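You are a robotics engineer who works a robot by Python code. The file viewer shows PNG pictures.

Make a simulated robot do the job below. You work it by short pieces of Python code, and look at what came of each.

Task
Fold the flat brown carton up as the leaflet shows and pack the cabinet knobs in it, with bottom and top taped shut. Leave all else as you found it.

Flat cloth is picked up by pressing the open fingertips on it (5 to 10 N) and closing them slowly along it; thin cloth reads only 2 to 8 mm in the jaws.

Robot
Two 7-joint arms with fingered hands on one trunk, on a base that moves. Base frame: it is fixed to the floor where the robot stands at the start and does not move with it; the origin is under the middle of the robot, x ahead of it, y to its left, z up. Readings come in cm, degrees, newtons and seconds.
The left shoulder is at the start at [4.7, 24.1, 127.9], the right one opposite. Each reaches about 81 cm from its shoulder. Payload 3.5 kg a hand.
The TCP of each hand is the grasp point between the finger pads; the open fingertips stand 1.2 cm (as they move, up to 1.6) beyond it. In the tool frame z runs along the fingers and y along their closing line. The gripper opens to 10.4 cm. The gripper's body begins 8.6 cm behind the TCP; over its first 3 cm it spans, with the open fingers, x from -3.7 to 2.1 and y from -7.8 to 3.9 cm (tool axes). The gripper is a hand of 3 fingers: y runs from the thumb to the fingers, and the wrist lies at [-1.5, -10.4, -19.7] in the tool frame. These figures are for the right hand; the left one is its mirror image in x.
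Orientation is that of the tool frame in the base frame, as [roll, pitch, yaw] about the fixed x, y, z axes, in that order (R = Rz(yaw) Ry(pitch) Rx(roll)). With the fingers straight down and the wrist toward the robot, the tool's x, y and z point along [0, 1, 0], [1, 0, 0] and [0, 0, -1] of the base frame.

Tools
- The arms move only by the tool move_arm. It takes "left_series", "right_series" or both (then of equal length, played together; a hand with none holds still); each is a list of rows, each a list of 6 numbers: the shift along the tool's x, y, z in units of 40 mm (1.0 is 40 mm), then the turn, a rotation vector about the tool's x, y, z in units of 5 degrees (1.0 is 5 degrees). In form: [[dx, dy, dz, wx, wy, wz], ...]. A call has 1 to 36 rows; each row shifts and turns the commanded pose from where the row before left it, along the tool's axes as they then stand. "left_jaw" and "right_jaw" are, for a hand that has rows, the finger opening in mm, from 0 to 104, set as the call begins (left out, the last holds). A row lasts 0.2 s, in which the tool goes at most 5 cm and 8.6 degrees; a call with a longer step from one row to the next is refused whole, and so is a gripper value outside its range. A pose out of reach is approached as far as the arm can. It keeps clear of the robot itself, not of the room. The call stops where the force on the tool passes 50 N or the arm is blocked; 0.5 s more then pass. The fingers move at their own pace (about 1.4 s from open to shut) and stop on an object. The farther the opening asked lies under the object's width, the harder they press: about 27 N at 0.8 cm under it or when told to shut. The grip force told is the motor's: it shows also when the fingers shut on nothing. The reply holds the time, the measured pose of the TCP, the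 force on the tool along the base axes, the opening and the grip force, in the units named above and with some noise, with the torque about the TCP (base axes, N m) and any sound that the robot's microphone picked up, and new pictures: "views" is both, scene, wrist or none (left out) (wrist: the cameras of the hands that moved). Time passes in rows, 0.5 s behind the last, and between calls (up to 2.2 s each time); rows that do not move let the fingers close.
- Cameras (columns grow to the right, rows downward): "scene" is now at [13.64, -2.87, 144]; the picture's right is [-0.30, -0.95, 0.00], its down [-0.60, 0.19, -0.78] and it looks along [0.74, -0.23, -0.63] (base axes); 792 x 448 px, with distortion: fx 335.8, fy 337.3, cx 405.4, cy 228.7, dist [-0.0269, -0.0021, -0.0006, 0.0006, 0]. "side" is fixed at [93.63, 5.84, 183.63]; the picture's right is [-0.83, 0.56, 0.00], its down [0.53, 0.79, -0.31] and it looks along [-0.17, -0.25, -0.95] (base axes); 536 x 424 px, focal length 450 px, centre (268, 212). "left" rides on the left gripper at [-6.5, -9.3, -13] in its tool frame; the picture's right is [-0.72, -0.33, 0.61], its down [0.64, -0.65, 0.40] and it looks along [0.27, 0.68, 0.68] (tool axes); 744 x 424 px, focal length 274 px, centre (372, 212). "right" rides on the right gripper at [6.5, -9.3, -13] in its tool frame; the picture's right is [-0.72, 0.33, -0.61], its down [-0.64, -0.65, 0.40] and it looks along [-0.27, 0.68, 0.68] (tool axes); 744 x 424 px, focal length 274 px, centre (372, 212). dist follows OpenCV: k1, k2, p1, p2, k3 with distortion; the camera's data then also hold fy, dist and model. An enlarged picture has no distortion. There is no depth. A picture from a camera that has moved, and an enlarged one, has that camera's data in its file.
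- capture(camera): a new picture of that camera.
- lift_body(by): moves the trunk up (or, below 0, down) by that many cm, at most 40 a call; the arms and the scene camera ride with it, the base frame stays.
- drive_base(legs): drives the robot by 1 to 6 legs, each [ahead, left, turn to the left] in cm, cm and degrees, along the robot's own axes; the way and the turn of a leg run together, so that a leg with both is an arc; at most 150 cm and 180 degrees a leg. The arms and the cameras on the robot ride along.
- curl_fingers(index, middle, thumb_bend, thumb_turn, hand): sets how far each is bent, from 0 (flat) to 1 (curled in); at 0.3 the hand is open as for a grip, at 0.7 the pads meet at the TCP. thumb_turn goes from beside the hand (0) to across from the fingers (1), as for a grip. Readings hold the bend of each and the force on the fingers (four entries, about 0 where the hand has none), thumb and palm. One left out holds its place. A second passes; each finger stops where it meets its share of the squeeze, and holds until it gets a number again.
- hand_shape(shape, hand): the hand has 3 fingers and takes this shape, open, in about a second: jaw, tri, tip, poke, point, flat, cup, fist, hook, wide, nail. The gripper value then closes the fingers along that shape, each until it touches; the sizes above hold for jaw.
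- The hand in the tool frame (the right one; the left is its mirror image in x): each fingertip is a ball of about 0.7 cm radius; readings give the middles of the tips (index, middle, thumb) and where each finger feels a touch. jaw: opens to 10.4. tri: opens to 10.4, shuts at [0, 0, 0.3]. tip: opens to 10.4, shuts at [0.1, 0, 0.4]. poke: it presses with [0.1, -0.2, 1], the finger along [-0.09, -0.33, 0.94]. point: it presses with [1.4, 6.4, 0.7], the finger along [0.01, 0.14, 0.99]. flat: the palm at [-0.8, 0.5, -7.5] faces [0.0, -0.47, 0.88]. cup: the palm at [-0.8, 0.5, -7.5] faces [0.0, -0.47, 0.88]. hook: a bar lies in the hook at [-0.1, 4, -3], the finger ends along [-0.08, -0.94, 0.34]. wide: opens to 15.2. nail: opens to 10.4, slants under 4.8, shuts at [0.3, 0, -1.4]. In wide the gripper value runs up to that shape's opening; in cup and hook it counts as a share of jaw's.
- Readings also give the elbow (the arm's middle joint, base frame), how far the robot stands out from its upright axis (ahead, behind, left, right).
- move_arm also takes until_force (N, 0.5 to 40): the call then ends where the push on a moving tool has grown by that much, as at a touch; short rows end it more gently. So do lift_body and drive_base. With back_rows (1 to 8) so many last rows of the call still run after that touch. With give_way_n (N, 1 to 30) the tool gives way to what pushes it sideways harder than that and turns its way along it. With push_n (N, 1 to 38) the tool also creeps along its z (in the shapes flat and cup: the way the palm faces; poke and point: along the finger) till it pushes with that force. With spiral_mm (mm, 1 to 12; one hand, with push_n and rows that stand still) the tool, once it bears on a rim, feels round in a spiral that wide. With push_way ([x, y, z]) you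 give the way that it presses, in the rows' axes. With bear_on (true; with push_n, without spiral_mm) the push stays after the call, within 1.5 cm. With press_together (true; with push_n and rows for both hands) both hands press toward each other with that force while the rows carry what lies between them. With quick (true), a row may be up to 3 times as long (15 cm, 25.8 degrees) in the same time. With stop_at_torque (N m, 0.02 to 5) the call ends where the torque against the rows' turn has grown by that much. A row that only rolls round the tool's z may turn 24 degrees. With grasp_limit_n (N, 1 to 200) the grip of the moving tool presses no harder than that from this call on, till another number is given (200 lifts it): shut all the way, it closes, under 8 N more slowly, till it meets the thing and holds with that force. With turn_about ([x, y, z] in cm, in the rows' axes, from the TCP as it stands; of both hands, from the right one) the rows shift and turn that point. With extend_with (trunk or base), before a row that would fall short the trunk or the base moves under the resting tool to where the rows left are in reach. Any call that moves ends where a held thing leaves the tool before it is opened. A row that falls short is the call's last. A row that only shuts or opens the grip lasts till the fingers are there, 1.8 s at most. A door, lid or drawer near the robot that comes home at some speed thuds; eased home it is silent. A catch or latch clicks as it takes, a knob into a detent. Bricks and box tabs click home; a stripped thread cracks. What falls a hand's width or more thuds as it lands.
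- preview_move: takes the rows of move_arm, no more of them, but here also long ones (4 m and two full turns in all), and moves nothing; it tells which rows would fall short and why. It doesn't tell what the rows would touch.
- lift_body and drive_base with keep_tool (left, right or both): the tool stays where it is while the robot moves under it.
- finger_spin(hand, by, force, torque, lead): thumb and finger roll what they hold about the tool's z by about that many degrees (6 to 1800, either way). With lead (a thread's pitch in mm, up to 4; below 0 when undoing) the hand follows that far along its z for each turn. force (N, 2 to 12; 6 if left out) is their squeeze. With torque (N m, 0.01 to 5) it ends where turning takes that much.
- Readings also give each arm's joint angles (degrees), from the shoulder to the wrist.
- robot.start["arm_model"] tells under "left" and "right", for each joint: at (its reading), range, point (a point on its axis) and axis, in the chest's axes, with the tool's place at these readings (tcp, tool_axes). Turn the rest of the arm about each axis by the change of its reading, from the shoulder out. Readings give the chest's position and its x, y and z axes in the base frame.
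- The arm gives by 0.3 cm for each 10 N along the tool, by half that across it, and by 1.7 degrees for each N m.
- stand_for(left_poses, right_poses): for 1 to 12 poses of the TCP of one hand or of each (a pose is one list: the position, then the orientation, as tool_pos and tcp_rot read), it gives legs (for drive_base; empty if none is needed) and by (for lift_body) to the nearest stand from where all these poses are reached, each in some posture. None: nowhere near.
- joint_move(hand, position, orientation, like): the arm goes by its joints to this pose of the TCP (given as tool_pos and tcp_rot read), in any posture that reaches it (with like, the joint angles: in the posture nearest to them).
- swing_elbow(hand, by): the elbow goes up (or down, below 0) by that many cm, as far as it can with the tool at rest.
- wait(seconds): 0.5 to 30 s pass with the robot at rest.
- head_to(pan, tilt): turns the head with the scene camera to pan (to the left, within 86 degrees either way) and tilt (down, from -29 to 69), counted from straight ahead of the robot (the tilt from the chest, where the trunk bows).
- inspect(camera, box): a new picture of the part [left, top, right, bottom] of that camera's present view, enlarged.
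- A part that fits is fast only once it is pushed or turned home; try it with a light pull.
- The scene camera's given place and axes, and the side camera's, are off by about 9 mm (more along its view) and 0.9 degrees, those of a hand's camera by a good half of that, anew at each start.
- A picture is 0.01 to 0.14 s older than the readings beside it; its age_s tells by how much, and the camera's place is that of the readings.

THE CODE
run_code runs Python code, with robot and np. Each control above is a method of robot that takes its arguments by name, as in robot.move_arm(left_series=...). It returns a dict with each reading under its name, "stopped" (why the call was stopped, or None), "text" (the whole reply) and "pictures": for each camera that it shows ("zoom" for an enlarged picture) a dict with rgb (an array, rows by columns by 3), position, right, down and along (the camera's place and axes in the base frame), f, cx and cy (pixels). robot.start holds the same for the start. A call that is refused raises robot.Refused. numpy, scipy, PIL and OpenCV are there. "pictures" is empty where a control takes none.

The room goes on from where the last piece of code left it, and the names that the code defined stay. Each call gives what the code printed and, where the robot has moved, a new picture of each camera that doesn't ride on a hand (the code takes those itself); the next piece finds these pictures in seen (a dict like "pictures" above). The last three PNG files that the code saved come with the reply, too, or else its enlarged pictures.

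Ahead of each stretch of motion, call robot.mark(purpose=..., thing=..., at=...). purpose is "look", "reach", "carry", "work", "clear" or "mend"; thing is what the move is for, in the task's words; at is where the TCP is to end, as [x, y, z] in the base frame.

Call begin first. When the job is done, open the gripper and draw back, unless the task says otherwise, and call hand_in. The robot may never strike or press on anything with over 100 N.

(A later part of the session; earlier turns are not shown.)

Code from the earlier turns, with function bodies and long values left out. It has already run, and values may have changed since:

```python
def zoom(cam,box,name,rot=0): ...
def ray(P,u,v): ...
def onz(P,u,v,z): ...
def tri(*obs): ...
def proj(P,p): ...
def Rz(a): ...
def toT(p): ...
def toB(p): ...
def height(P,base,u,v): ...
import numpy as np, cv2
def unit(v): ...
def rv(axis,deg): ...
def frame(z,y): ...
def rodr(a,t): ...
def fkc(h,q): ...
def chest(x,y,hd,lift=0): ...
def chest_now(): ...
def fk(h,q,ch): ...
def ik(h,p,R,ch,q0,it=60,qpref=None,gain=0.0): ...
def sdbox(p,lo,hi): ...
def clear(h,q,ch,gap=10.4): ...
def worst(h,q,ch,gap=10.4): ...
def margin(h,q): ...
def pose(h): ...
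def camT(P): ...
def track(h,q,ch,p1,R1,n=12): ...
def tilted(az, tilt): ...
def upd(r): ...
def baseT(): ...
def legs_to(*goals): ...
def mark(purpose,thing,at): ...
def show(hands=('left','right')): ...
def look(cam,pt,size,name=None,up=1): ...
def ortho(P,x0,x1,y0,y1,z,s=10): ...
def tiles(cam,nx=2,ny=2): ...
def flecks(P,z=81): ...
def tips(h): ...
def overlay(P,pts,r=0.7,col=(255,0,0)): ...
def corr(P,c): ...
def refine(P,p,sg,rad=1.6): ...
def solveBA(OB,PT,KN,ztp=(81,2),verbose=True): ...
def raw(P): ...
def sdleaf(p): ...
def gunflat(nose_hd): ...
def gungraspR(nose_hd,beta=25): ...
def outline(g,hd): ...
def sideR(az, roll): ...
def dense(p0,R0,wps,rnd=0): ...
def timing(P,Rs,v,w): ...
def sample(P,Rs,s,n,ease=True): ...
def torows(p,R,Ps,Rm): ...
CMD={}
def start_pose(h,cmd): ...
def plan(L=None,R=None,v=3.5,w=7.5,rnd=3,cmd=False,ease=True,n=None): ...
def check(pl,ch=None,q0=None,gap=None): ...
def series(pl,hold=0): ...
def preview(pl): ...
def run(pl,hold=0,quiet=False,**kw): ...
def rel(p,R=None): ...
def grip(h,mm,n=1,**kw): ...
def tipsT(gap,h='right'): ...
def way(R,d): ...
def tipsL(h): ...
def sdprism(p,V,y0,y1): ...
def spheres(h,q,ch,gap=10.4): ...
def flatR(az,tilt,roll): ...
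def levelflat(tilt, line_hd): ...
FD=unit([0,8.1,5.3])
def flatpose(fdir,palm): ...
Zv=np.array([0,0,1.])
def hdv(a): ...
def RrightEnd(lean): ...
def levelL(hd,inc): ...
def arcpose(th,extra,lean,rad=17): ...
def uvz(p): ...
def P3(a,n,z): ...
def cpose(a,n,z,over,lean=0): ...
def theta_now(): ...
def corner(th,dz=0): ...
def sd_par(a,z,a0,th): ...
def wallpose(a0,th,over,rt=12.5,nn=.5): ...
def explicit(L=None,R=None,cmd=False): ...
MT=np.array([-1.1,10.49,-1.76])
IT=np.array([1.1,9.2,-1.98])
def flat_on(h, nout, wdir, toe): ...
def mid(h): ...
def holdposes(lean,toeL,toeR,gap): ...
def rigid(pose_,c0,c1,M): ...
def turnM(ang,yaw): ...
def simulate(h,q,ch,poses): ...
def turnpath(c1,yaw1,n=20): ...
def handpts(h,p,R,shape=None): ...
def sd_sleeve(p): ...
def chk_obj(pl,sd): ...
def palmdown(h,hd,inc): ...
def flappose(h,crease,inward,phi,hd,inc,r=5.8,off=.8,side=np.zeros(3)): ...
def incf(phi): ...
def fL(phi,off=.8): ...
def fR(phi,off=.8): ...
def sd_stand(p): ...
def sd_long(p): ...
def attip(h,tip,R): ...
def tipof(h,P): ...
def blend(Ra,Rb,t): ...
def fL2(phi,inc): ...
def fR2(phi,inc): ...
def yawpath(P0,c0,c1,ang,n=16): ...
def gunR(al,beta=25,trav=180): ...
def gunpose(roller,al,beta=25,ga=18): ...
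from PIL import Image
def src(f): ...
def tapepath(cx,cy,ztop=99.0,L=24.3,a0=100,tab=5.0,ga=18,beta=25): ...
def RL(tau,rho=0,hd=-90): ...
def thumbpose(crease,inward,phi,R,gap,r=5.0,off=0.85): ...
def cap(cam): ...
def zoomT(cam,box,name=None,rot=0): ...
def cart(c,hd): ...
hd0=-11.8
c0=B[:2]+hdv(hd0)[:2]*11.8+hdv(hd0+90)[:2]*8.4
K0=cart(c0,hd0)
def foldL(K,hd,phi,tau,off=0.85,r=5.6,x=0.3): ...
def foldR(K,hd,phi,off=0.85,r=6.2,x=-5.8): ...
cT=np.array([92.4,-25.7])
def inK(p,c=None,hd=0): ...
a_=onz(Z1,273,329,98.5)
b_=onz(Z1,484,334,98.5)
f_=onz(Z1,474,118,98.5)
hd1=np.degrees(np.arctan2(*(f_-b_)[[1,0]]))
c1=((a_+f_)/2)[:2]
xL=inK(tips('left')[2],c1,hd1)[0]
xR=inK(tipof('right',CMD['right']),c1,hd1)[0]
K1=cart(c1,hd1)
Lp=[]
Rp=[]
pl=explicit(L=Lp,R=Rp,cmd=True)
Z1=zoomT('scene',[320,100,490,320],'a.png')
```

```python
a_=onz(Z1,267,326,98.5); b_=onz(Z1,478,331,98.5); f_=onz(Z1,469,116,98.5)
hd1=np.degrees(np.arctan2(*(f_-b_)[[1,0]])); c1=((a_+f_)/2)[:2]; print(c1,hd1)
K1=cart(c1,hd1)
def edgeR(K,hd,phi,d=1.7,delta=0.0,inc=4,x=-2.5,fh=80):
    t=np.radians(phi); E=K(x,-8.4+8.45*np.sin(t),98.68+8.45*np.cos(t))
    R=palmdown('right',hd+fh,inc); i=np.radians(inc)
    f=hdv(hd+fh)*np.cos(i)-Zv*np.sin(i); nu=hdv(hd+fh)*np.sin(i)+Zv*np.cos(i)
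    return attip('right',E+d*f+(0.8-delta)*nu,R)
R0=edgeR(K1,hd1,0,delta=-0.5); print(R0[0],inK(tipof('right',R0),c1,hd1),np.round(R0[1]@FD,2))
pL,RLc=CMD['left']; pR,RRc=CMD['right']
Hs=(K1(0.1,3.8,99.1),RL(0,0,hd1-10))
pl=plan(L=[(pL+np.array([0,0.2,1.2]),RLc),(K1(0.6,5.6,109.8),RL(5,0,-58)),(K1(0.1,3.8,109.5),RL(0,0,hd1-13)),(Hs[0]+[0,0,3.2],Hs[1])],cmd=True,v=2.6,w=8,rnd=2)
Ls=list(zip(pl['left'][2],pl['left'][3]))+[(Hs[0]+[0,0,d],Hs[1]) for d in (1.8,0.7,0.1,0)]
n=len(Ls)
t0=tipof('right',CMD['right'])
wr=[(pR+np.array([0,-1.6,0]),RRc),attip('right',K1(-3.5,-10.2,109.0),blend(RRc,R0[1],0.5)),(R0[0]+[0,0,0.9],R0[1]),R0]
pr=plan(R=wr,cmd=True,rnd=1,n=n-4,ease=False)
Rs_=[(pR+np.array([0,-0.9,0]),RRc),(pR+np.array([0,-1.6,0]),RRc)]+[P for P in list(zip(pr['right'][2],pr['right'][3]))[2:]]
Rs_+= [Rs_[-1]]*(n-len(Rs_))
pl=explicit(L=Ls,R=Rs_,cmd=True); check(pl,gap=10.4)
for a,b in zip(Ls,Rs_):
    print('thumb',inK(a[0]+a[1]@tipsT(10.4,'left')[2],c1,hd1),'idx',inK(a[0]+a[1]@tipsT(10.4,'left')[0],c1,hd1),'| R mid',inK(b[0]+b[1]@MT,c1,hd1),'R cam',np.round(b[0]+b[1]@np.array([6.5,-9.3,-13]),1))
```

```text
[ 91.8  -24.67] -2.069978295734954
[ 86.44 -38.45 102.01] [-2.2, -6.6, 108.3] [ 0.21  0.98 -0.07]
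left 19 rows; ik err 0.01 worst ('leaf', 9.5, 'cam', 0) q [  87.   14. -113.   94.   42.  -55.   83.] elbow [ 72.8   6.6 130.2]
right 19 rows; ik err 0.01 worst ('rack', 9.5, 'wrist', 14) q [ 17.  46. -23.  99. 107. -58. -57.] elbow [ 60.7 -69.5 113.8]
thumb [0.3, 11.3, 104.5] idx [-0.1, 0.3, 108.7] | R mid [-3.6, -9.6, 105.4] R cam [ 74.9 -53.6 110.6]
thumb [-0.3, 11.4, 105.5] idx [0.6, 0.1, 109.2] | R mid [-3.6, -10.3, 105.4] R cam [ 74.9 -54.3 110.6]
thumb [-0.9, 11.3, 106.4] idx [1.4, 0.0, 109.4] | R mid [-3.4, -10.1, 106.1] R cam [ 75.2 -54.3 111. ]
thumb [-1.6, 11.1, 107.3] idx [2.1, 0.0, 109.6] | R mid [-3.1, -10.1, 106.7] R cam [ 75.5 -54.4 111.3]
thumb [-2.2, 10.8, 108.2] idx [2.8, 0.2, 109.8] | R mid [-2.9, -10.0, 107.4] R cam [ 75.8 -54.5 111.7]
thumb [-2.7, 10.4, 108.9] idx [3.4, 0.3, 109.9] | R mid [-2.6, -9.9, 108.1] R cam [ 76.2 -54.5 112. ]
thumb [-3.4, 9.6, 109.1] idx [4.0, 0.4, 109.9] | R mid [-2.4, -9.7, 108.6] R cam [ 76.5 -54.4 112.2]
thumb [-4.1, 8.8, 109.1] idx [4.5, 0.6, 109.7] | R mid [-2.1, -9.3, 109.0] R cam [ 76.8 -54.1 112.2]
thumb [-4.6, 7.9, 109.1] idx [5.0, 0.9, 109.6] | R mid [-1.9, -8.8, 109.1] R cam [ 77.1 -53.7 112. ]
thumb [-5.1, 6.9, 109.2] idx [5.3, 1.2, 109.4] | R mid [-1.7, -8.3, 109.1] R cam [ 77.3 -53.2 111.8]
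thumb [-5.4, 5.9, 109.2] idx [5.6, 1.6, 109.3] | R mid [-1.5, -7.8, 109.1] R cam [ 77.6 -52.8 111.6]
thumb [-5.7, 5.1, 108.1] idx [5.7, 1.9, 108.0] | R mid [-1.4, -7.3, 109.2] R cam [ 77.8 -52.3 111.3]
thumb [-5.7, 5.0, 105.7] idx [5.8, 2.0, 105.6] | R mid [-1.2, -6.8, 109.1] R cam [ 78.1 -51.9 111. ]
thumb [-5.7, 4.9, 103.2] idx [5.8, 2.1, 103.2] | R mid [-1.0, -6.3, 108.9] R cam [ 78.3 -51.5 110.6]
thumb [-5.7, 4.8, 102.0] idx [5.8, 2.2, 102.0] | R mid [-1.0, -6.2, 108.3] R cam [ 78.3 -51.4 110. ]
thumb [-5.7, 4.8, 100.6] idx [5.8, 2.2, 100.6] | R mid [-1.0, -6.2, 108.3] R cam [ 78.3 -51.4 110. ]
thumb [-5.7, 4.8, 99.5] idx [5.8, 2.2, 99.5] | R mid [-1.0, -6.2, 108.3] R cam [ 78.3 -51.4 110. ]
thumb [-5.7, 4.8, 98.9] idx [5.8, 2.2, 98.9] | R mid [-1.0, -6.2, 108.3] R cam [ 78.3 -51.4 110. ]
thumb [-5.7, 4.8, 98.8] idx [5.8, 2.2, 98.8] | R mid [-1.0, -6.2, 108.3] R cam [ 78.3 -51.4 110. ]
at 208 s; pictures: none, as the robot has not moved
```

```python
mark('mend','carton',Hs[0])
r=run(pl,left_jaw=104)
print([inK(t,c1,hd1) for t in tips('left')],[inK(t,c1,hd1) for t in tips('right')])
Z1=zoomT('scene',[320,100,490,320],'a.png')
P=cap('left'); Image.fromarray(P['rgb']).save('b.png')
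```

```text
t 212.3 stopped: None base [ 43.6 -26.5   7.5] chest z 134.03
left p [ 91.73 -21.39  99.52] z [-0.01 -0.03 -1.  ] y [ 0.98 -0.22  0.  ] F [-0.3 -0.5  2.7] M [ 0.03 -0.04  0.  ] gap 10.28 grip 0.0
   q [  86.   16. -110.   95.   42.  -56.   81.] elbow [ 72.4   7.2 129.1] ff [0.0, 1.8, 0.0, 0.1, 1.1, 0.0] ('leaf', 17.4, 'fore')
right p [ 86.37 -38.15 101.94] z [-0.06  0.5  -0.87] y [0.29 0.84 0.46] F [-1.  -0.3 -0.9] M [ 0.04 -0.01 -0.01] gap 0.0 grip 0.0
   q [ 18.  46. -23. 100. 105. -58. -55.] elbow [ 60.9 -69.5 113.7] ff [0.0, 0.0, 0.1, 0.0, 0.0, 0.0] ('rack', 9.8, 'wrist')
  > left joints allow a turn about the tool's z of: [30.0, -100.0]
  > right joints allow a turn about the tool's z of: [190.0, -140.0]
  > left_touch: [-, [1.58, 6.28, 1.09], [-0.02, -5.86, 0.87]]
[[5.3, 1.6, 99.2], [5.8, 3.2, 99.1], [-6.0, 4.4, 99.3]] [[-3.4, -6.5, 108.6], [-1.0, -5.8, 108.3], [-6.9, -10.4, 109.5]]
at 212 s; pictures: scene, side, a.png, b.png
```

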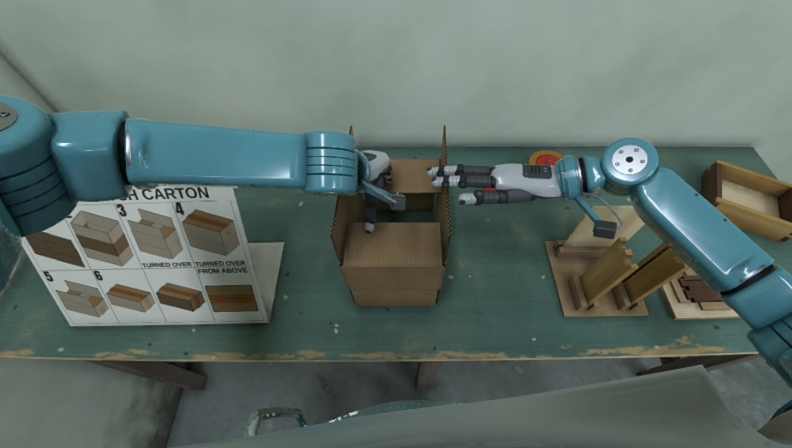

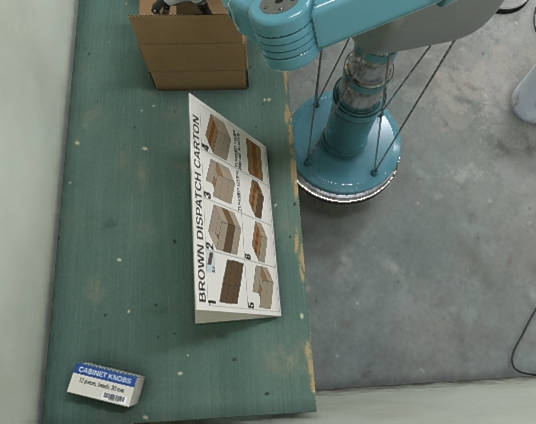

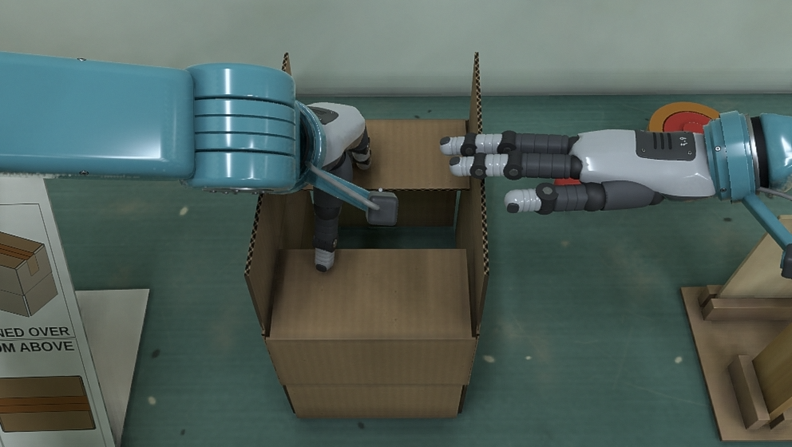

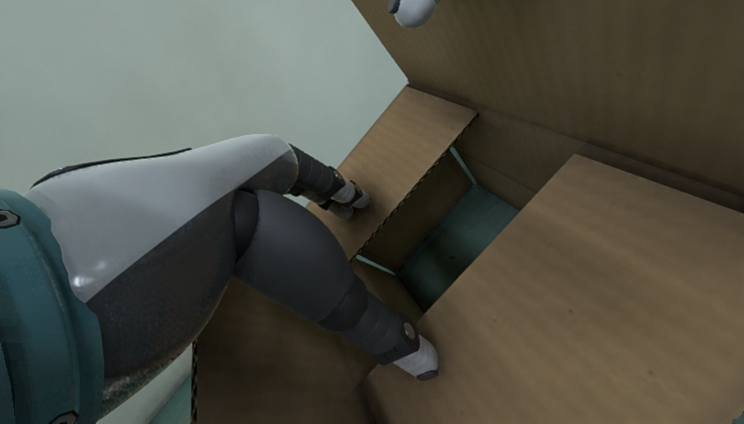

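```python
a_=onz(Z1,264,338,98.5); b_=onz(Z1,477,338,98.5); f_=onz(Z1,471,121,98.5)
hd1=np.degrees(np.arctan2(*(f_-b_)[[1,0]])); c1=((a_+f_)/2)[:2]; print(c1,hd1,onz(Z1,487,272,107.13),onz(Z1,477,52,107.13))
K1=cart(c1,hd1)
xR=inK(tipof('right',CMD['right']),c1,hd1); print(xR)
pR,RRc=CMD['right']; pL,RLc=CMD['left']
pl=explicit(R=[(pR+[0,0,-d],RRc) for d in (0.5,1.0,1.4,1.8,2.2)],L=[(pL+[0,0,-0.3],RLc)]*5,cmd=True)
mark('work','carton',pR+[0,0,-1.6])
r=run(pl,until_force=10)
print([inK(t,c1,hd1) for t in tips('left')],[inK(t,c1,hd1) for t in tips('right')], pR-pose('right')[0])
```

```text
[ 90.75 -24.69] -2.7487755571754167 [ 79.58 -32.56 107.13] [102.52 -33.53 107.13]
[-1.1, -6.6, 108.3]
t 213.8 stopped: None base [ 43.6 -26.5   7.5] chest z 134.04
left p [ 91.61 -21.32  99.11] z [-0.01 -0.03 -1.  ] y [ 0.98 -0.22  0.  ] F [0.3 0.6 3.2] M [ 0.03 -0.05  0.02] gap 10.27 grip 0.0
   q [  85.   16. -110.   95.   41.  -56.   82.] elbow [ 72.7   7.2 128.9] ff [0.0, 1.7, 0.0, 0.0, 1.2, 0.0] ('leaf', 17.2, 'fore')
right p [ 86.62 -38.23 100.12] z [-0.05  0.51 -0.86] y [0.28 0.83 0.48] F [-0.6  0.3  8.2] M [ 0.38 -0.31  0.07] gap 0.0 grip 0.2
   q [ 16.  44. -23.  96. 106. -58. -60.] elbow [ 60.4 -68.6 112.7] ff [3.2, 5.2, 0.0, 0.0, 0.1, 0.0] ('rack', 7.8, 'wrist')
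  > left joints allow a turn about the tool's z of: [30.0, -100.0]
  > right joints allow a turn about the tool's z of: [190.0, -140.0]
  > left_touch: [-, [1.44, 6.24, 1.1], [0.03, -6.03, 0.86]]
  > right_touch: [[1.05, 8.16, -3.4], [-1.06, 8.8, -3.51], -]
[[6.2, 1.8, 98.8], [6.7, 3.4, 98.7], [-5.1, 4.4, 98.9]] [[-2.1, -6.6, 107.4], [0.3, -5.8, 107.2], [-5.6, -10.7, 107.7]] [-0.18 -0.21  1.89]
at 214 s; pictures: scene, side
```

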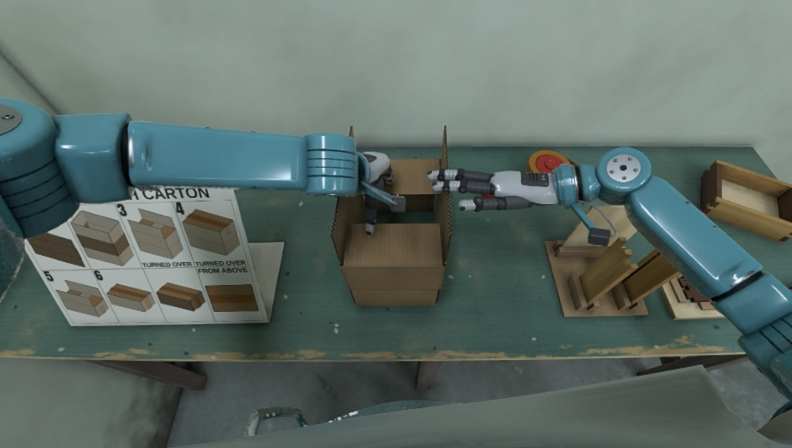

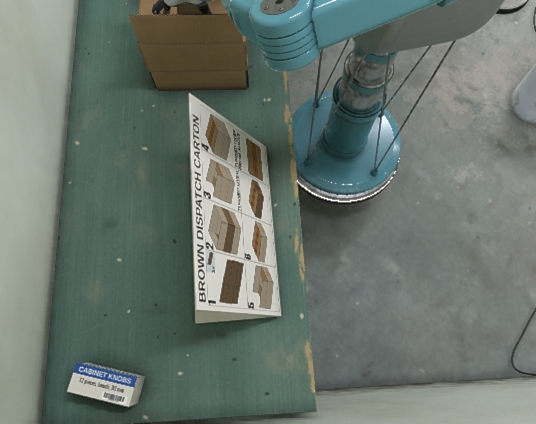

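```python
base=edgeR(K1,hd1,0,delta=1.7,x=-1.3); dlt=CMD['right'][0]-base[0]; print(np.round(dlt,2))
ph=np.array([2,6,11,16,21,26,31,36,41,45,47])
Rp=[edgeR(K1,hd1,a,d=np.interp(a,[0,25,47],[1.7,1.7,1.2]),delta=np.interp(a,[0,6,18,47],[1.9,2.2,2.0,1.2]),inc=np.interp(a,[0,20,47],[4,5,12]),x=-1.3) for a in ph]
Rp=[(p+dlt,R) for p,R in Rp]
pl=explicit(R=Rp,cmd=True); check(pl)
mark('work','carton',Rp[-1][0])
r=run(pl,until_force=12); show(['left'])
print([inK(t,c1,hd1) for t in tips('left')],[inK(t,c1,hd1) for t in tips('right')])
Z1=zoomT('scene',[320,100,490,320],'a.png')
P=cap('left'); Image.fromarray(P['rgb']).save('b.png')
```

```text
[ 0.05  0.16 -0.01]
right 11 rows; ik err 0.01 worst ('rack', 7.2, 'wrist', 0) q [ 23.  41. -33. 100.  89. -54. -47.] elbow [ 62.9 -66.7 112.5]
t 216.8 stopped: None base [ 43.6 -26.5   7.5] chest z 134.03
right p [ 87.04 -33.51  98.91] z [-0.01  0.38 -0.93] y [0.26 0.89 0.36] F [-0.3  3.7  9. ] M [ 0.34 -0.15  0.11] gap 0.0 grip 0.0
   q [ 23.  40. -33. 101.  88. -54. -46.] elbow [ 63.2 -66.6 112.2] ff [5.4, 4.5, 0.1, 0.1, 0.0, 0.0] ('rack', 10.1, 'fore')
  > right joints allow a turn about the tool's z of: [130.0, -150.0]
  > left_touch: [-, [1.58, 6.09, 1.15], [0.02, -5.89, 0.7]]
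  > right_touch: [[1.07, 7.51, -3.21], [-1.16, 8.01, -3.27], -]
t 216.8 stopped: None base [ 43.6 -26.5   7.5] chest z 134.03
left p [ 91.58 -21.33  99.12] z [-0.01 -0.03 -1.  ] y [ 0.97 -0.22  0.  ] F [-1.1 -1.   1.8] M [ 0.01 -0.08  0.  ] gap 9.63 grip 0.1
   q [  85.   16. -110.   95.   41.  -56.   82.] elbow [ 72.7   7.2 128.9] ff [0.1, 1.7, 0.0, 0.1, 0.7, 0.1] ('leaf', 17.2, 'fore')
  > right joints allow a turn about the tool's z of: [130.0, -150.0]
  > left_touch: [-, [1.58, 6.09, 1.15], [0.02, -5.89, 0.7]]
  > right_touch: [[1.07, 7.51, -3.21], [-1.16, 8.01, -3.27], -]
[[6.2, 1.8, 98.8], [6.7, 3.4, 98.7], [-5.2, 4.4, 99.0]] [[-2.2, -1.0, 104.7], [0.2, -0.5, 104.0], [-5.8, -4.8, 105.8]]
at 217 s; pictures: scene, side, a.png, b.png
```

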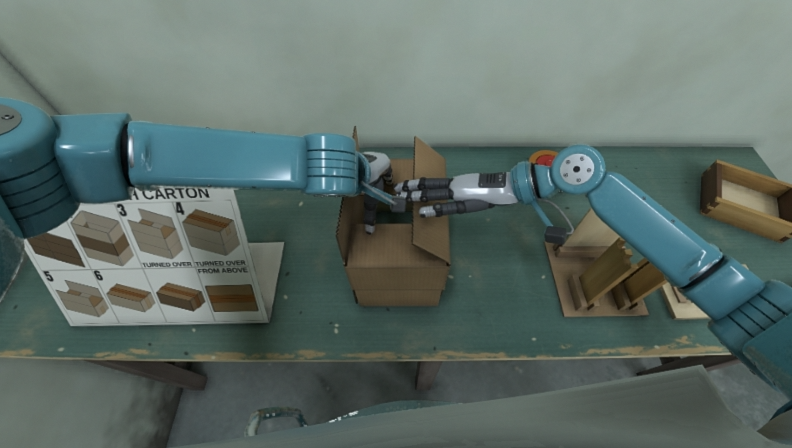

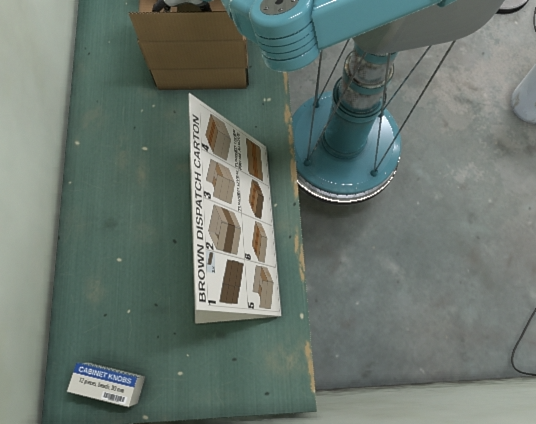

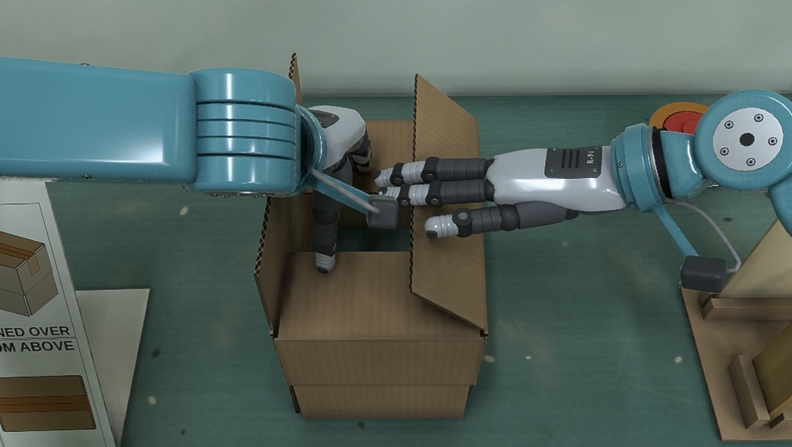

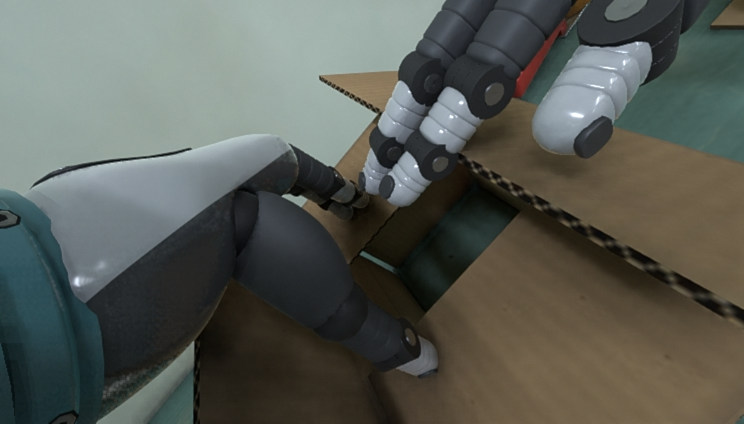

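```python
print(np.round([onz(Z1,274,337,98.5),onz(Z1,486,336,98.5),onz(Z1,254,275,107.13),onz(Z1,294,54,107.13)],2))
G=4.6; xL=3.6
L0=foldL(K1,hd1,0,20,off=1.9,x=xL)
pL,RLc=CMD['left']
pl=plan(L=[(pL+[0,0,0.6],RLc),(pL+[0,0,9.0],RLc),(K1(2.2,5.4,110.6),RL(5,0,-60)),(L0[0]+[0,0,4.6],L0[1]),L0],cmd=True,v=3.0,w=8,rnd=2)
Ls=[(pL,RLc)]+list(zip(pl['left'][2],pl['left'][3])); n=len(Ls)
ph=np.interp(np.arange(n),[0,7,10],[53,86,90]); 
Rp=[edgeR(K1,hd1,a,d=np.interp(a,[47,58],[1.3,2.1]),delta=np.interp(i,[0,7,11],[1.15,1.15,2.1]),inc=np.interp(a,[47,90],[12,14]),x=-1.3) for i,a in enumerate(ph)]
Rp=[(p+dlt,R) for p,R in Rp]
pl=explicit(L=Ls,R=Rp,cmd=True); check(pl,gap=4.6)
for a,b in zip(Ls,Rp):
    print('thumb',inK(a[0]+a[1]@tipsT(G,'left')[2],c1,hd1),'idx',inK(a[0]+a[1]@tipsT(G,'left')[0],c1,hd1),'| R mid',inK(b[0]+b[1]@MT,c1,hd1),'R cam',np.round(b[0]+b[1]@np.array([6.5,-9.3,-13]),1))
```

```text
[[ 78.94 -16.35  98.5 ]
 [ 78.87 -33.38  98.5 ]
 [ 79.44 -16.22 107.13]
 [102.4  -17.34 107.13]]
left 17 rows; ik err 0.01 worst ('leaf', 7.3, 'cam', 16) q [ 74.  18. -80.  51. 131. -67. -84.] elbow [ 71.    8.4 125.1]
right 17 rows; ik err 0.01 worst ('rack', 7.4, 'fore', 11) q [ 23.  33. -37.  90.  84. -50. -53.] elbow [ 63.1 -63.1 110.2]
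thumb [-1.9, 4.4, 98.5] idx [4.0, 2.8, 98.3] | R mid [0.2, 0.5, 103.0] R cam [ 78.6 -44.2 107.4]
thumb [-1.9, 4.4, 100.0] idx [4.0, 2.8, 99.8] | R mid [0.3, 1.2, 102.4] R cam [ 78.7 -43.5 106.8]
thumb [-1.9, 4.4, 102.9] idx [4.0, 2.8, 102.8] | R mid [0.3, 1.6, 101.8] R cam [ 78.7 -43.1 106.2]
thumb [-1.9, 4.4, 105.9] idx [4.0, 2.8, 105.7] | R mid [0.3, 1.9, 101.1] R cam [ 78.7 -42.8 105.7]
thumb [-1.7, 4.7, 107.8] idx [4.0, 2.7, 107.6] | R mid [0.3, 2.1, 100.5] R cam [ 78.7 -42.6 105.1]
thumb [-1.4, 5.4, 108.2] idx [4.0, 2.6, 108.1] | R mid [0.3, 2.3, 99.8] R cam [ 78.7 -42.4 104.5]
thumb [-1.0, 6.0, 108.6] idx [3.9, 2.5, 108.6] | R mid [0.3, 2.5, 99.1] R cam [ 78.7 -42.2 103.8]
thumb [-0.6, 6.6, 109.0] idx [3.8, 2.4, 109.1] | R mid [0.3, 2.5, 98.4] R cam [ 78.7 -42.1 103.2]
thumb [-0.2, 7.1, 109.4] idx [3.6, 2.4, 109.6] | R mid [0.3, 2.5, 98.0] R cam [ 78.7 -42.2 102.8]
thumb [0.3, 7.7, 109.8] idx [3.4, 2.5, 110.1] | R mid [0.3, 2.4, 97.6] R cam [ 78.7 -42.2 102.4]
thumb [0.9, 8.2, 109.9] idx [3.3, 2.7, 110.4] | R mid [0.3, 2.4, 97.1] R cam [ 78.7 -42.3 102. ]
thumb [1.5, 8.8, 109.7] idx [3.2, 3.0, 110.5] | R mid [0.2, 2.3, 96.9] R cam [ 78.7 -42.3 101.8]
thumb [2.2, 9.3, 109.4] idx [3.2, 3.5, 110.6] | R mid [0.2, 2.3, 96.9] R cam [ 78.7 -42.3 101.8]
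thumb [2.9, 9.8, 109.2] idx [3.1, 3.9, 110.7] | R mid [0.2, 2.3, 96.9] R cam [ 78.7 -42.3 101.8]
thumb [3.5, 10.2, 108.6] idx [3.0, 4.5, 110.5] | R mid [0.2, 2.3, 96.9] R cam [ 78.7 -42.3 101.8]
thumb [3.6, 10.3, 105.8] idx [3.0, 4.6, 107.7] | R mid [0.2, 2.3, 96.9] R cam [ 78.7 -42.3 101.8]
thumb [3.6, 10.3, 104.3] idx [3.0, 4.6, 106.2] | R mid [0.2, 2.3, 96.9] R cam [ 78.7 -42.3 101.8]
at 217 s; pictures: none, as the robot has not moved
```

```python
Rp=[(p+np.array([0,0,0.2*np.interp(i,[7,11],[0,1])]),R) for i,(p,R) in enumerate(Rp)]
pl=explicit(L=Ls,R=Rp,cmd=True)
mark('work','carton',Rp[-1][0])
r=run(pl,left_jaw=46)
print([inK(t,c1,hd1) for t in tips('left')],[inK(t,c1,hd1) for t in tips('right')])
Z1=zoomT('scene',[320,100,490,320],'a.png')
P=cap('right'); Image.fromarray(P['rgb']).save('b.png')
```

```text
t 221.4 stopped: None base [ 43.6 -26.5   7.5] chest z 134.41
left p [ 94.39 -17.62 105.78] z [-0.03 -0.37 -0.93] y [-0.05 -0.93  0.37] F [ 0.2 -1.1  0.1] M [0.02 0.01 0.01] gap 4.46 grip 0.0
   q [ 72.  18. -76.  50. 129. -69. -85.] elbow [ 71.    7.8 124.8] ff [0.0, 0.1, 0.0, 0.0, 0.1, 0.1] ('leaf', 7.1, 'cam')
right p [ 87.46 -30.76  92.69] z [-0.01  0.35 -0.94] y [0.26 0.9  0.34] F [-0.5  1.3 13. ] M [ 0.65 -0.12  0.08] gap 9.63 grip 0.0
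   q [ 23.  33. -37.  90.  85. -50. -54.] elbow [ 63.2 -62.9 110.4] ff [2.8, 6.5, 0.1, 0.0, 5.5, 0.0] ('rack', 7.7, 'fore')
  > left joints allow a turn about the tool's z of: [20.0, -50.0]
  > right joints allow a turn about the tool's z of: [100.0, -150.0]
  > right_touch: [[0.98, 7.49, -3.75], [-1.13, 8.01, -3.78], [3.98, 5.51, -4.19]]
[[2.7, 4.3, 106.5], [4.4, 4.3, 106.5], [3.3, 10.0, 104.4]] [[-1.9, 1.8, 98.3], [0.4, 2.6, 98.1], [-5.6, -1.8, 99.4]]
at 221 s; pictures: scene, side, a.png, b.png
```

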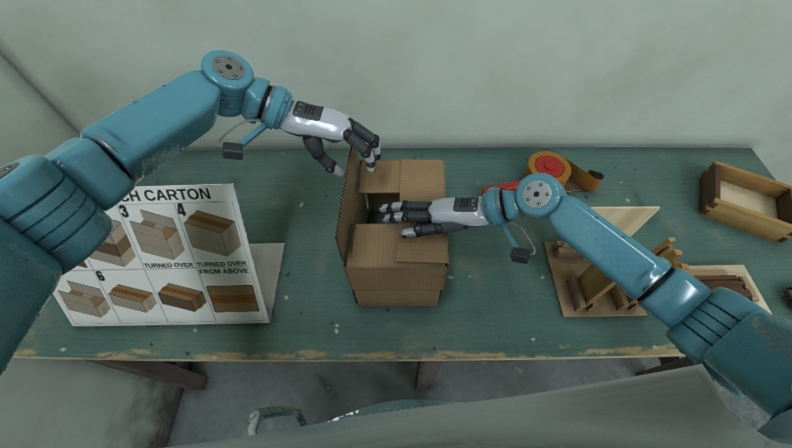

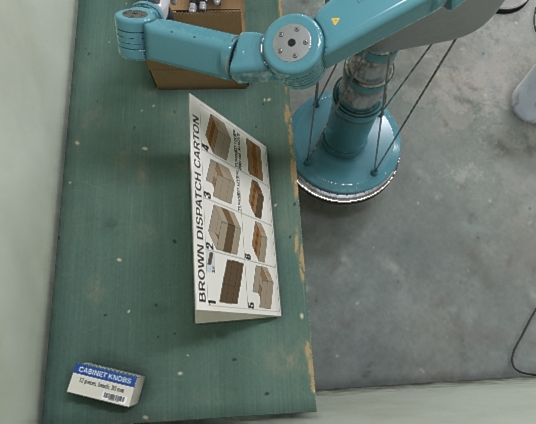

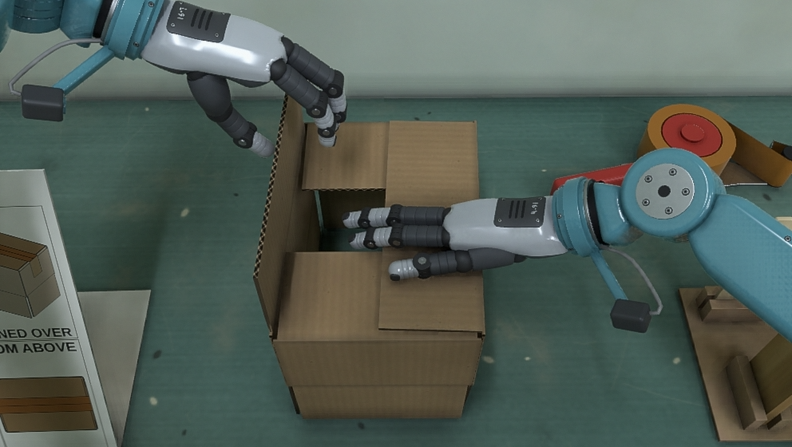

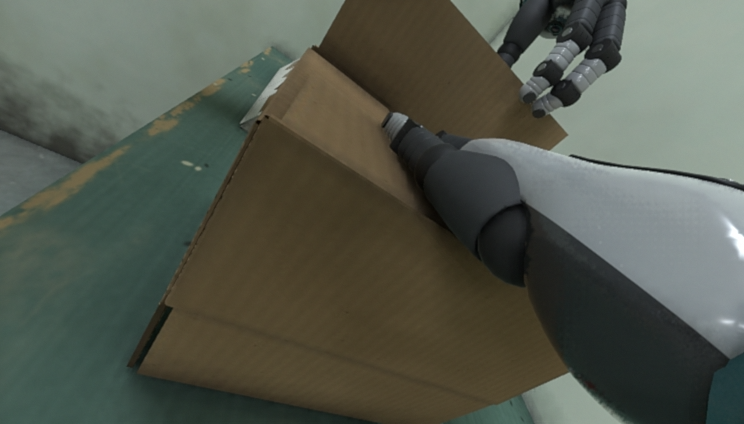

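```python
a_=onz(Z1,273,339,98.5); b_=onz(Z1,484,336,98.5); f_=onz(Z1,477,121,98.7); print(a_,b_,f_,onz(Z1,379,329,98.85),onz(Z1,389,121,98.85))
s0=onz(Z1,379,329,98.85); s1=onz(Z1,389,121,98.85)
hd1=np.degrees(np.arctan2(*(s1-s0)[[1,0]])); c1=((a_+f_)/2)[:2]; print(c1,hd1); K1=cart(c1,hd1)
xL=4.1
ph=np.array([0,5,11,17,23,29,35,41,47,52,56,60,63,64.5])
taus=np.interp(ph,[0,25,40,64.5],[20,18,5,-23])
Lp=[foldL(K1,hd1,a,t,off=0.95,x=xL) for a,t in zip(ph,taus)]
pl=explicit(L=Lp,cmd=True); check(pl,gap=4.6)
for a in Lp[::2]+[Lp[-1]]: print('thumb',inK(a[0]+a[1]@tipsT(G,'left')[2],c1,hd1),'idx',inK(a[0]+a[1]@tipsT(G,'left')[0],c1,hd1),'wrist',np.round(a[0]+a[1]@np.array([1.5,-10.4,-19.7]),1))
print('R wrist',pose('right')[0]+pose('right')[1]@np.array([-1.5,-10.4,-19.7]))
preview(pl)
```

```text
[ 78.89 -16.22  98.5 ] [ 79.01 -33.3   98.5 ] [102.75 -34.44  98.7 ] [ 79.54 -24.8   98.85] [102.69 -25.67  98.85]
[ 90.82 -25.33] -2.1610208493450322
left 14 rows; ik err 0.0 worst ('leaf', 8.3, 'cam', 0) q [  83.  -15. -102.   29.  106.  -70.  -58.] elbow [ 73.1  -8.6 129.1]
thumb [4.1, 9.3, 104.3] idx [3.5, 3.6, 106.2] wrist [ 97.3  -2.4 120.5]
thumb [4.1, 8.3, 104.4] idx [3.5, 2.5, 106.2] wrist [ 97.2  -3.8 120.8]
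thumb [4.1, 7.1, 104.2] idx [3.5, 1.3, 105.9] wrist [ 97.2  -5.2 120.9]
thumb [4.1, 6.0, 103.8] idx [3.5, -0.0, 104.6] wrist [ 97.   -9.1 122.3]
thumb [4.1, 5.0, 103.2] idx [3.5, -1.1, 102.7] wrist [ 96.8 -14.3 123.5]
thumb [4.1, 4.3, 102.6] idx [3.5, -1.5, 101.0] wrist [ 96.7 -18.7 123.8]
thumb [4.1, 3.8, 102.1] idx [3.5, -1.7, 99.7] wrist [ 96.6 -22.1 123.4]
thumb [4.1, 3.8, 102.0] idx [3.5, -1.7, 99.4] wrist [ 96.5 -22.8 123.2]
R wrist [ 86.33 -47.45 107.48]
every row is in reach
left fingertips at the last pose, as now bent (base frame): [[66.9, -71.5, 99.9], [68.3, -72.5, 99.9], [70.5, -67.2, 102.2]]
at 221 s; pictures: scene, side
```

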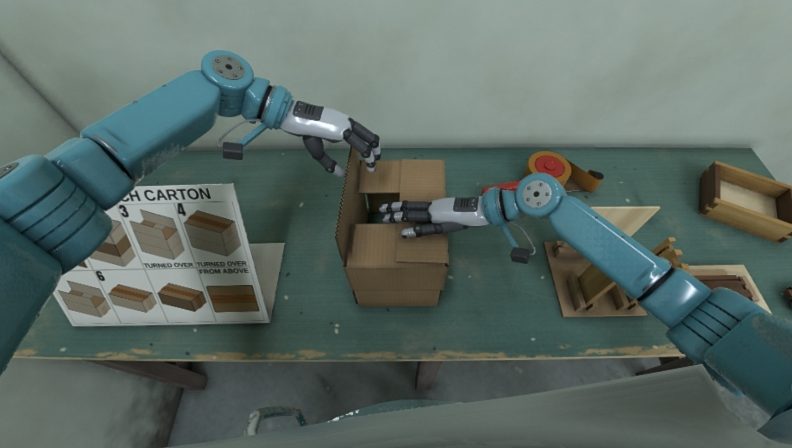

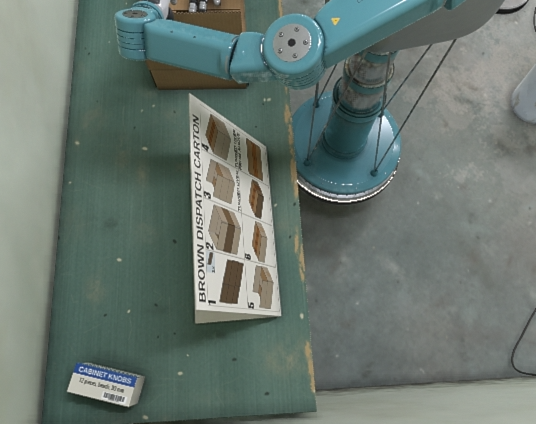

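```python
def foldL(K,hd,phi,tau,off=0.85,r=5.6,x=0.3,rho=0): return thumbpose(K(x,8.4,98.7),-hdv(hd+90),phi,RL(tau,rho,hd-90),G,r=r,off=off)
Lp=[foldL(K1,hd1,a,t,off=0.95,x=xL,rho=np.interp(a,[0,40],[1,6])) for a,t in zip(ph,taus)]
pl=explicit(L=Lp,cmd=True); check(pl,gap=4.6)
mark('work','carton',Lp[-1][0])
r=run(pl,until_force=15); show(['right'])
print([inK(t,c1,hd1) for t in tips('left')],[inK(t,c1,hd1) for t in tips('right')])
Z1=zoomT('scene',[320,100,490,320],'a.png')
P=cap('right'); Image.fromarray(P['rgb']).save('b.png')
```

```text
left 14 rows; ik err 0.0 worst ('leaf', 8.3, 'cam', 0) q [  85.   -8. -104.   46.  102.  -62.  -51.] elbow [ 73.8  -5.  130. ]
t 226.0 stopped: None base [ 43.6 -26.5   7.5] chest z 134.29
left p [ 94.72 -24.99 101.7 ] z [ 0.12  0.37 -0.92] y [-0.05 -0.93 -0.37] F [3.1 2.5 4.5] M [ 0.12  0.05 -0.05] gap 4.4 grip 0.1
   q [  85.   -7. -102.   47.  101.  -63.  -52.] elbow [ 73.8  -4.8 129.8] ff [0.1, 0.0, 0.1, 0.0, 6.0, 0.1] ('leaf', 21.3, 'fore')
  > left joints allow a turn about the tool's z of: [10.0, -130.0]
  > left_touch: [-, -, [-0.1, -2.49, 0.52]]
  > right_touch: [-, -, [4.19, 5.68, -4.13]]
t 226.0 stopped: None base [ 43.6 -26.5   7.5] chest z 134.29
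right p [ 87.35 -31.01  92.6 ] z [-0.02  0.35 -0.94] y [0.26 0.9  0.34] F [ 0.  -4.2 12.9] M [0.74 0.24 0.09] gap 0.02 grip 0.1
   q [ 23.  33. -37.  90.  86. -51. -54.] elbow [ 63.2 -63.  110.3] ff [0.2, 0.0, 0.0, 0.1, 12.3, 0.1] ('rack', 7.5, 'fore')
  > left joints allow a turn about the tool's z of: [10.0, -130.0]
  > left_touch: [-, -, [-0.1, -2.49, 0.52]]
  > right_touch: [-, -, [4.19, 5.68, -4.13]]
[[3.4, -2.1, 100.1], [5.0, -2.2, 100.3], [4.0, 3.4, 102.6]] [[-2.0, 2.4, 98.3], [0.3, 3.0, 97.9], [-5.7, -1.5, 99.4]]
at 226 s; pictures: scene, side, a.png, b.png
```

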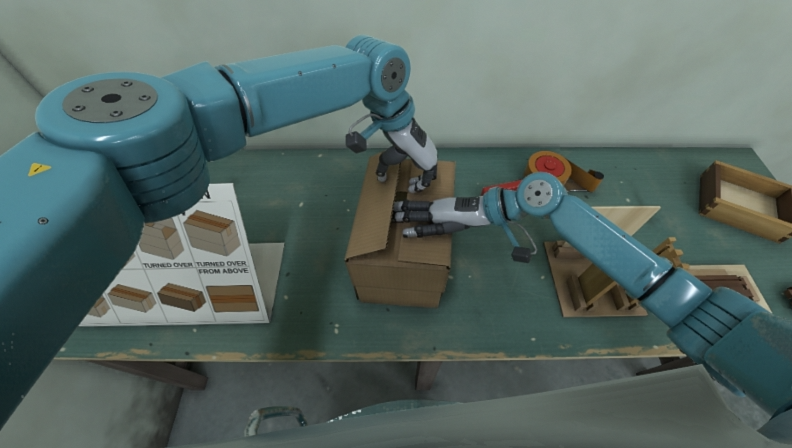

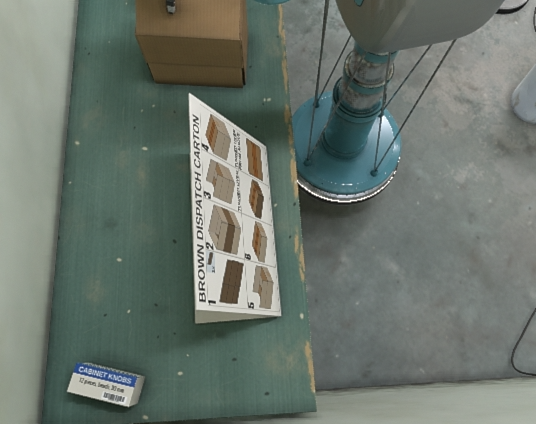

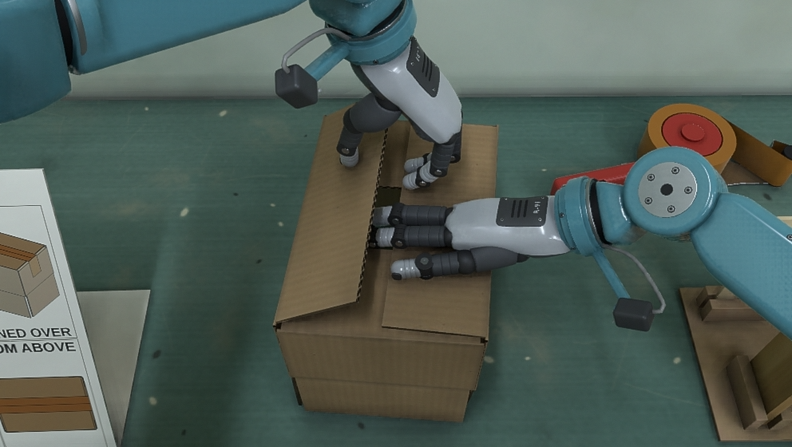

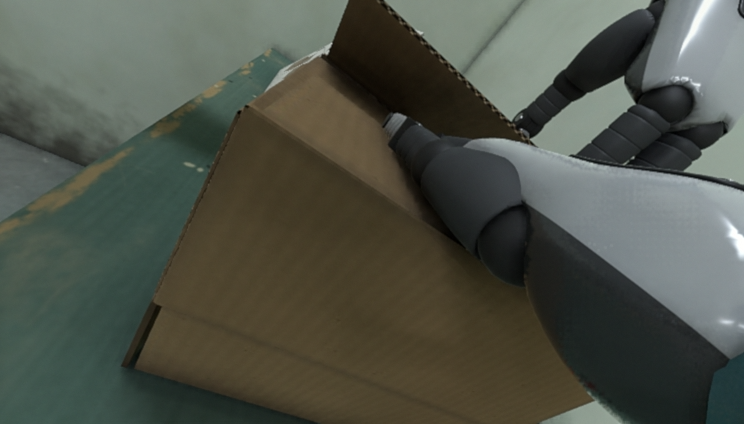

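```python
a_=onz(Z1,276,327,98.6); b_=onz(Z1,488,341,98.6); f_=onz(Z1,498,126,98.8)
s0=onz(Z1,383,326,98.85); s1=onz(Z1,410,122,98.85); print(np.round([a_,b_,f_,s0,s1],2))
hd1=np.degrees(np.arctan2(*(f_-b_)[[1,0]])); c1=((a_+f_)/2)[:2]; print(c1,hd1,np.degrees(np.arctan2(*(a_-b_)[[1,0]]))); K1=cart(c1,hd1)
print(inK(s0,c1,hd1),inK(s1,c1,hd1))
print([inK(t,c1,hd1) for t in tips('left')],[inK(t,c1,hd1) for t in tips('right')])
print('bottom',np.round([onz(Z1,305,411,80.4),onz(Z1,463,422,80.4),onz(Z1,299,406,80.05),onz(Z1,293,377,88.6),onz(Z1,476,389,88.6)],2))
print(CMD['left'][0]-pose('left')[0])
```

```text
[[ 79.9  -16.42  98.6 ]
 [ 78.48 -33.56  98.6 ]
 [101.88 -36.44  98.8 ]
 [ 79.78 -25.13  98.85]
 [102.45 -27.76  98.85]]
[ 90.89 -26.43] -7.014231976612217 85.26432886128183
[-11.2, -0.1, 98.8] [11.6, 0.1, 98.8]
[[3.3, -0.7, 100.1], [5.0, -0.7, 100.3], [3.5, 4.8, 102.6]] [[-2.4, 3.3, 98.3], [-0.2, 4.1, 97.9], [-5.7, -0.9, 99.4]]
bottom [[ 79.59 -16.74  80.4 ]
 [ 78.27 -33.02  80.4 ]
 [ 80.28 -16.03  80.05]
 [ 79.84 -16.53  88.6 ]
 [ 78.49 -33.57  88.6 ]]
[ 0.21  0.37 -0.66]
at 226 s; pictures: none, as the robot has not moved
```

```python
pL,RLc=CMD['left']; pR,RRc=CMD['right']
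th0=pL+RLc@tipsT(4.6,'left')[2]; print('cmd thumb',inK(th0,c1,hd1),'meas',inK(tips('left')[2],c1,hd1))
R1_=RL(-19,6,hd1-88)
P1=(th0+K1(0,-0.25,0)-K1(0,0,0.15)-R1_@tipsT(6.4,'left')[2],R1_)
print([inK(P1[0]+R1_@t,c1,hd1) for t in tipsT(6.4,'left')])
back=-hdv(hd1+84)
Ls=[(pL+(P1[0]-pL)*s,blend(RLc,R1_,s)) for s in (0.35,0.7,1,1,1,1,1,1,1)]
Rs_=[(pR,RRc)]*2+[(pR+Zv*a+back*b,RRc) for a,b in ((0.7,0),(1.6,0.1),(2.3,0.6),(2.6,2.0),(2.9,4.0),(3.6,6.5),(4.6,8.0))]
for b in Rs_: print('R mid',inK(b[0]+b[1]@MT,c1,hd1),'idx',inK(b[0]+b[1]@IT,c1,hd1))
pl=explicit(L=Ls,R=Rs_,cmd=True); check(pl,gap=6.4)
```

```text
cmd thumb [3.6, 5.2, 102.0] meas [3.5, 4.8, 102.6]
[[3.2, -2.4, 99.0], [4.9, -2.4, 99.1], [3.6, 4.9, 101.8]]
R mid [-0.3, 4.0, 97.1] idx [-2.6, 3.0, 97.1]
R mid [-0.3, 4.0, 97.1] idx [-2.6, 3.0, 97.1]
R mid [-0.3, 4.0, 97.8] idx [-2.6, 3.0, 97.8]
R mid [-0.3, 4.0, 98.7] idx [-2.6, 2.9, 98.7]
R mid [-0.3, 3.5, 99.4] idx [-2.7, 2.4, 99.4]
R mid [-0.5, 2.1, 99.7] idx [-2.8, 1.1, 99.7]
R mid [-0.7, 0.1, 100.0] idx [-3.0, -0.9, 100.0]
R mid [-1.0, -2.4, 100.7] idx [-3.3, -3.4, 100.7]
R mid [-1.1, -3.9, 101.7] idx [-3.5, -4.9, 101.7]
left 9 rows; ik err 0.0 worst ('leaf', 20.5, 'fore', 2) q [  84.   -6. -101.   47.  102.  -62.  -55.] elbow [ 73.8  -4.4 129.2]
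right 9 rows; ik err 0.01 worst ('rack', 7.5, 'fore', 0) q [ 16.  47. -29. 101.  94. -53. -54.] elbow [ 60.4 -69.7 113.8]
at 226 s; pictures: none, as the robot has not moved
```

```python
mark('clear','carton',Rs_[-1][0])
r=run(pl,left_jaw=64)
print([inK(t,c1,hd1) for t in tips('left')],[inK(t,c1,hd1) for t in tips('right')])
Z1=zoomT('scene',[320,100,490,320],'a.png')
Zg=zoomT('scene',[470,135,620,225],'b.png')
```

```text
t 228.3 stopped: None base [ 43.6 -26.5   7.5] chest z 134.14
left p [ 94.42 -26.3  101.56] z [ 0.13  0.28 -0.95] y [-0.09 -0.95 -0.3 ] F [0.3 0.9 6.3] M [-0.01  0.    0.01] gap 6.28 grip 2.2
   q [ 83.  -6. -97.  48. 100. -63. -55.] elbow [ 74.   -4.1 128.7] ff [3.6, 0.1, 0.0, 0.0, 4.8, 0.0] ('leaf', 20.5, 'fore')
right p [ 85.69 -38.68  96.68] z [-0.01  0.33 -0.94] y [0.26 0.91 0.31] F [-0.2 -0.5 -0.6] M [-0.02  0.02  0.  ] gap 0.02 grip 0.1
   q [ 17.  46. -29. 101.  92. -54. -53.] elbow [ 60.8 -69.6 113.5] ff [0.0, 0.0, 0.0, 0.0, 0.0, 0.1] ('rack', 8.7, 'wrist')
  > left joints allow a turn about the tool's z of: [10.0, -130.0]
  > right joints allow a turn about the tool's z of: [130.0, -150.0]
  > left_touch: [[-1.02, 3.8, 1.2], -, [0.05, -3.81, 0.57]]
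[[3.0, -2.7, 100.0], [4.7, -2.8, 100.3], [3.5, 4.8, 102.5]] [[-3.2, -4.4, 102.1], [-0.9, -3.6, 101.8], [-6.5, -8.5, 103.4]]
at 228 s; pictures: scene, side, a.png, b.png
```

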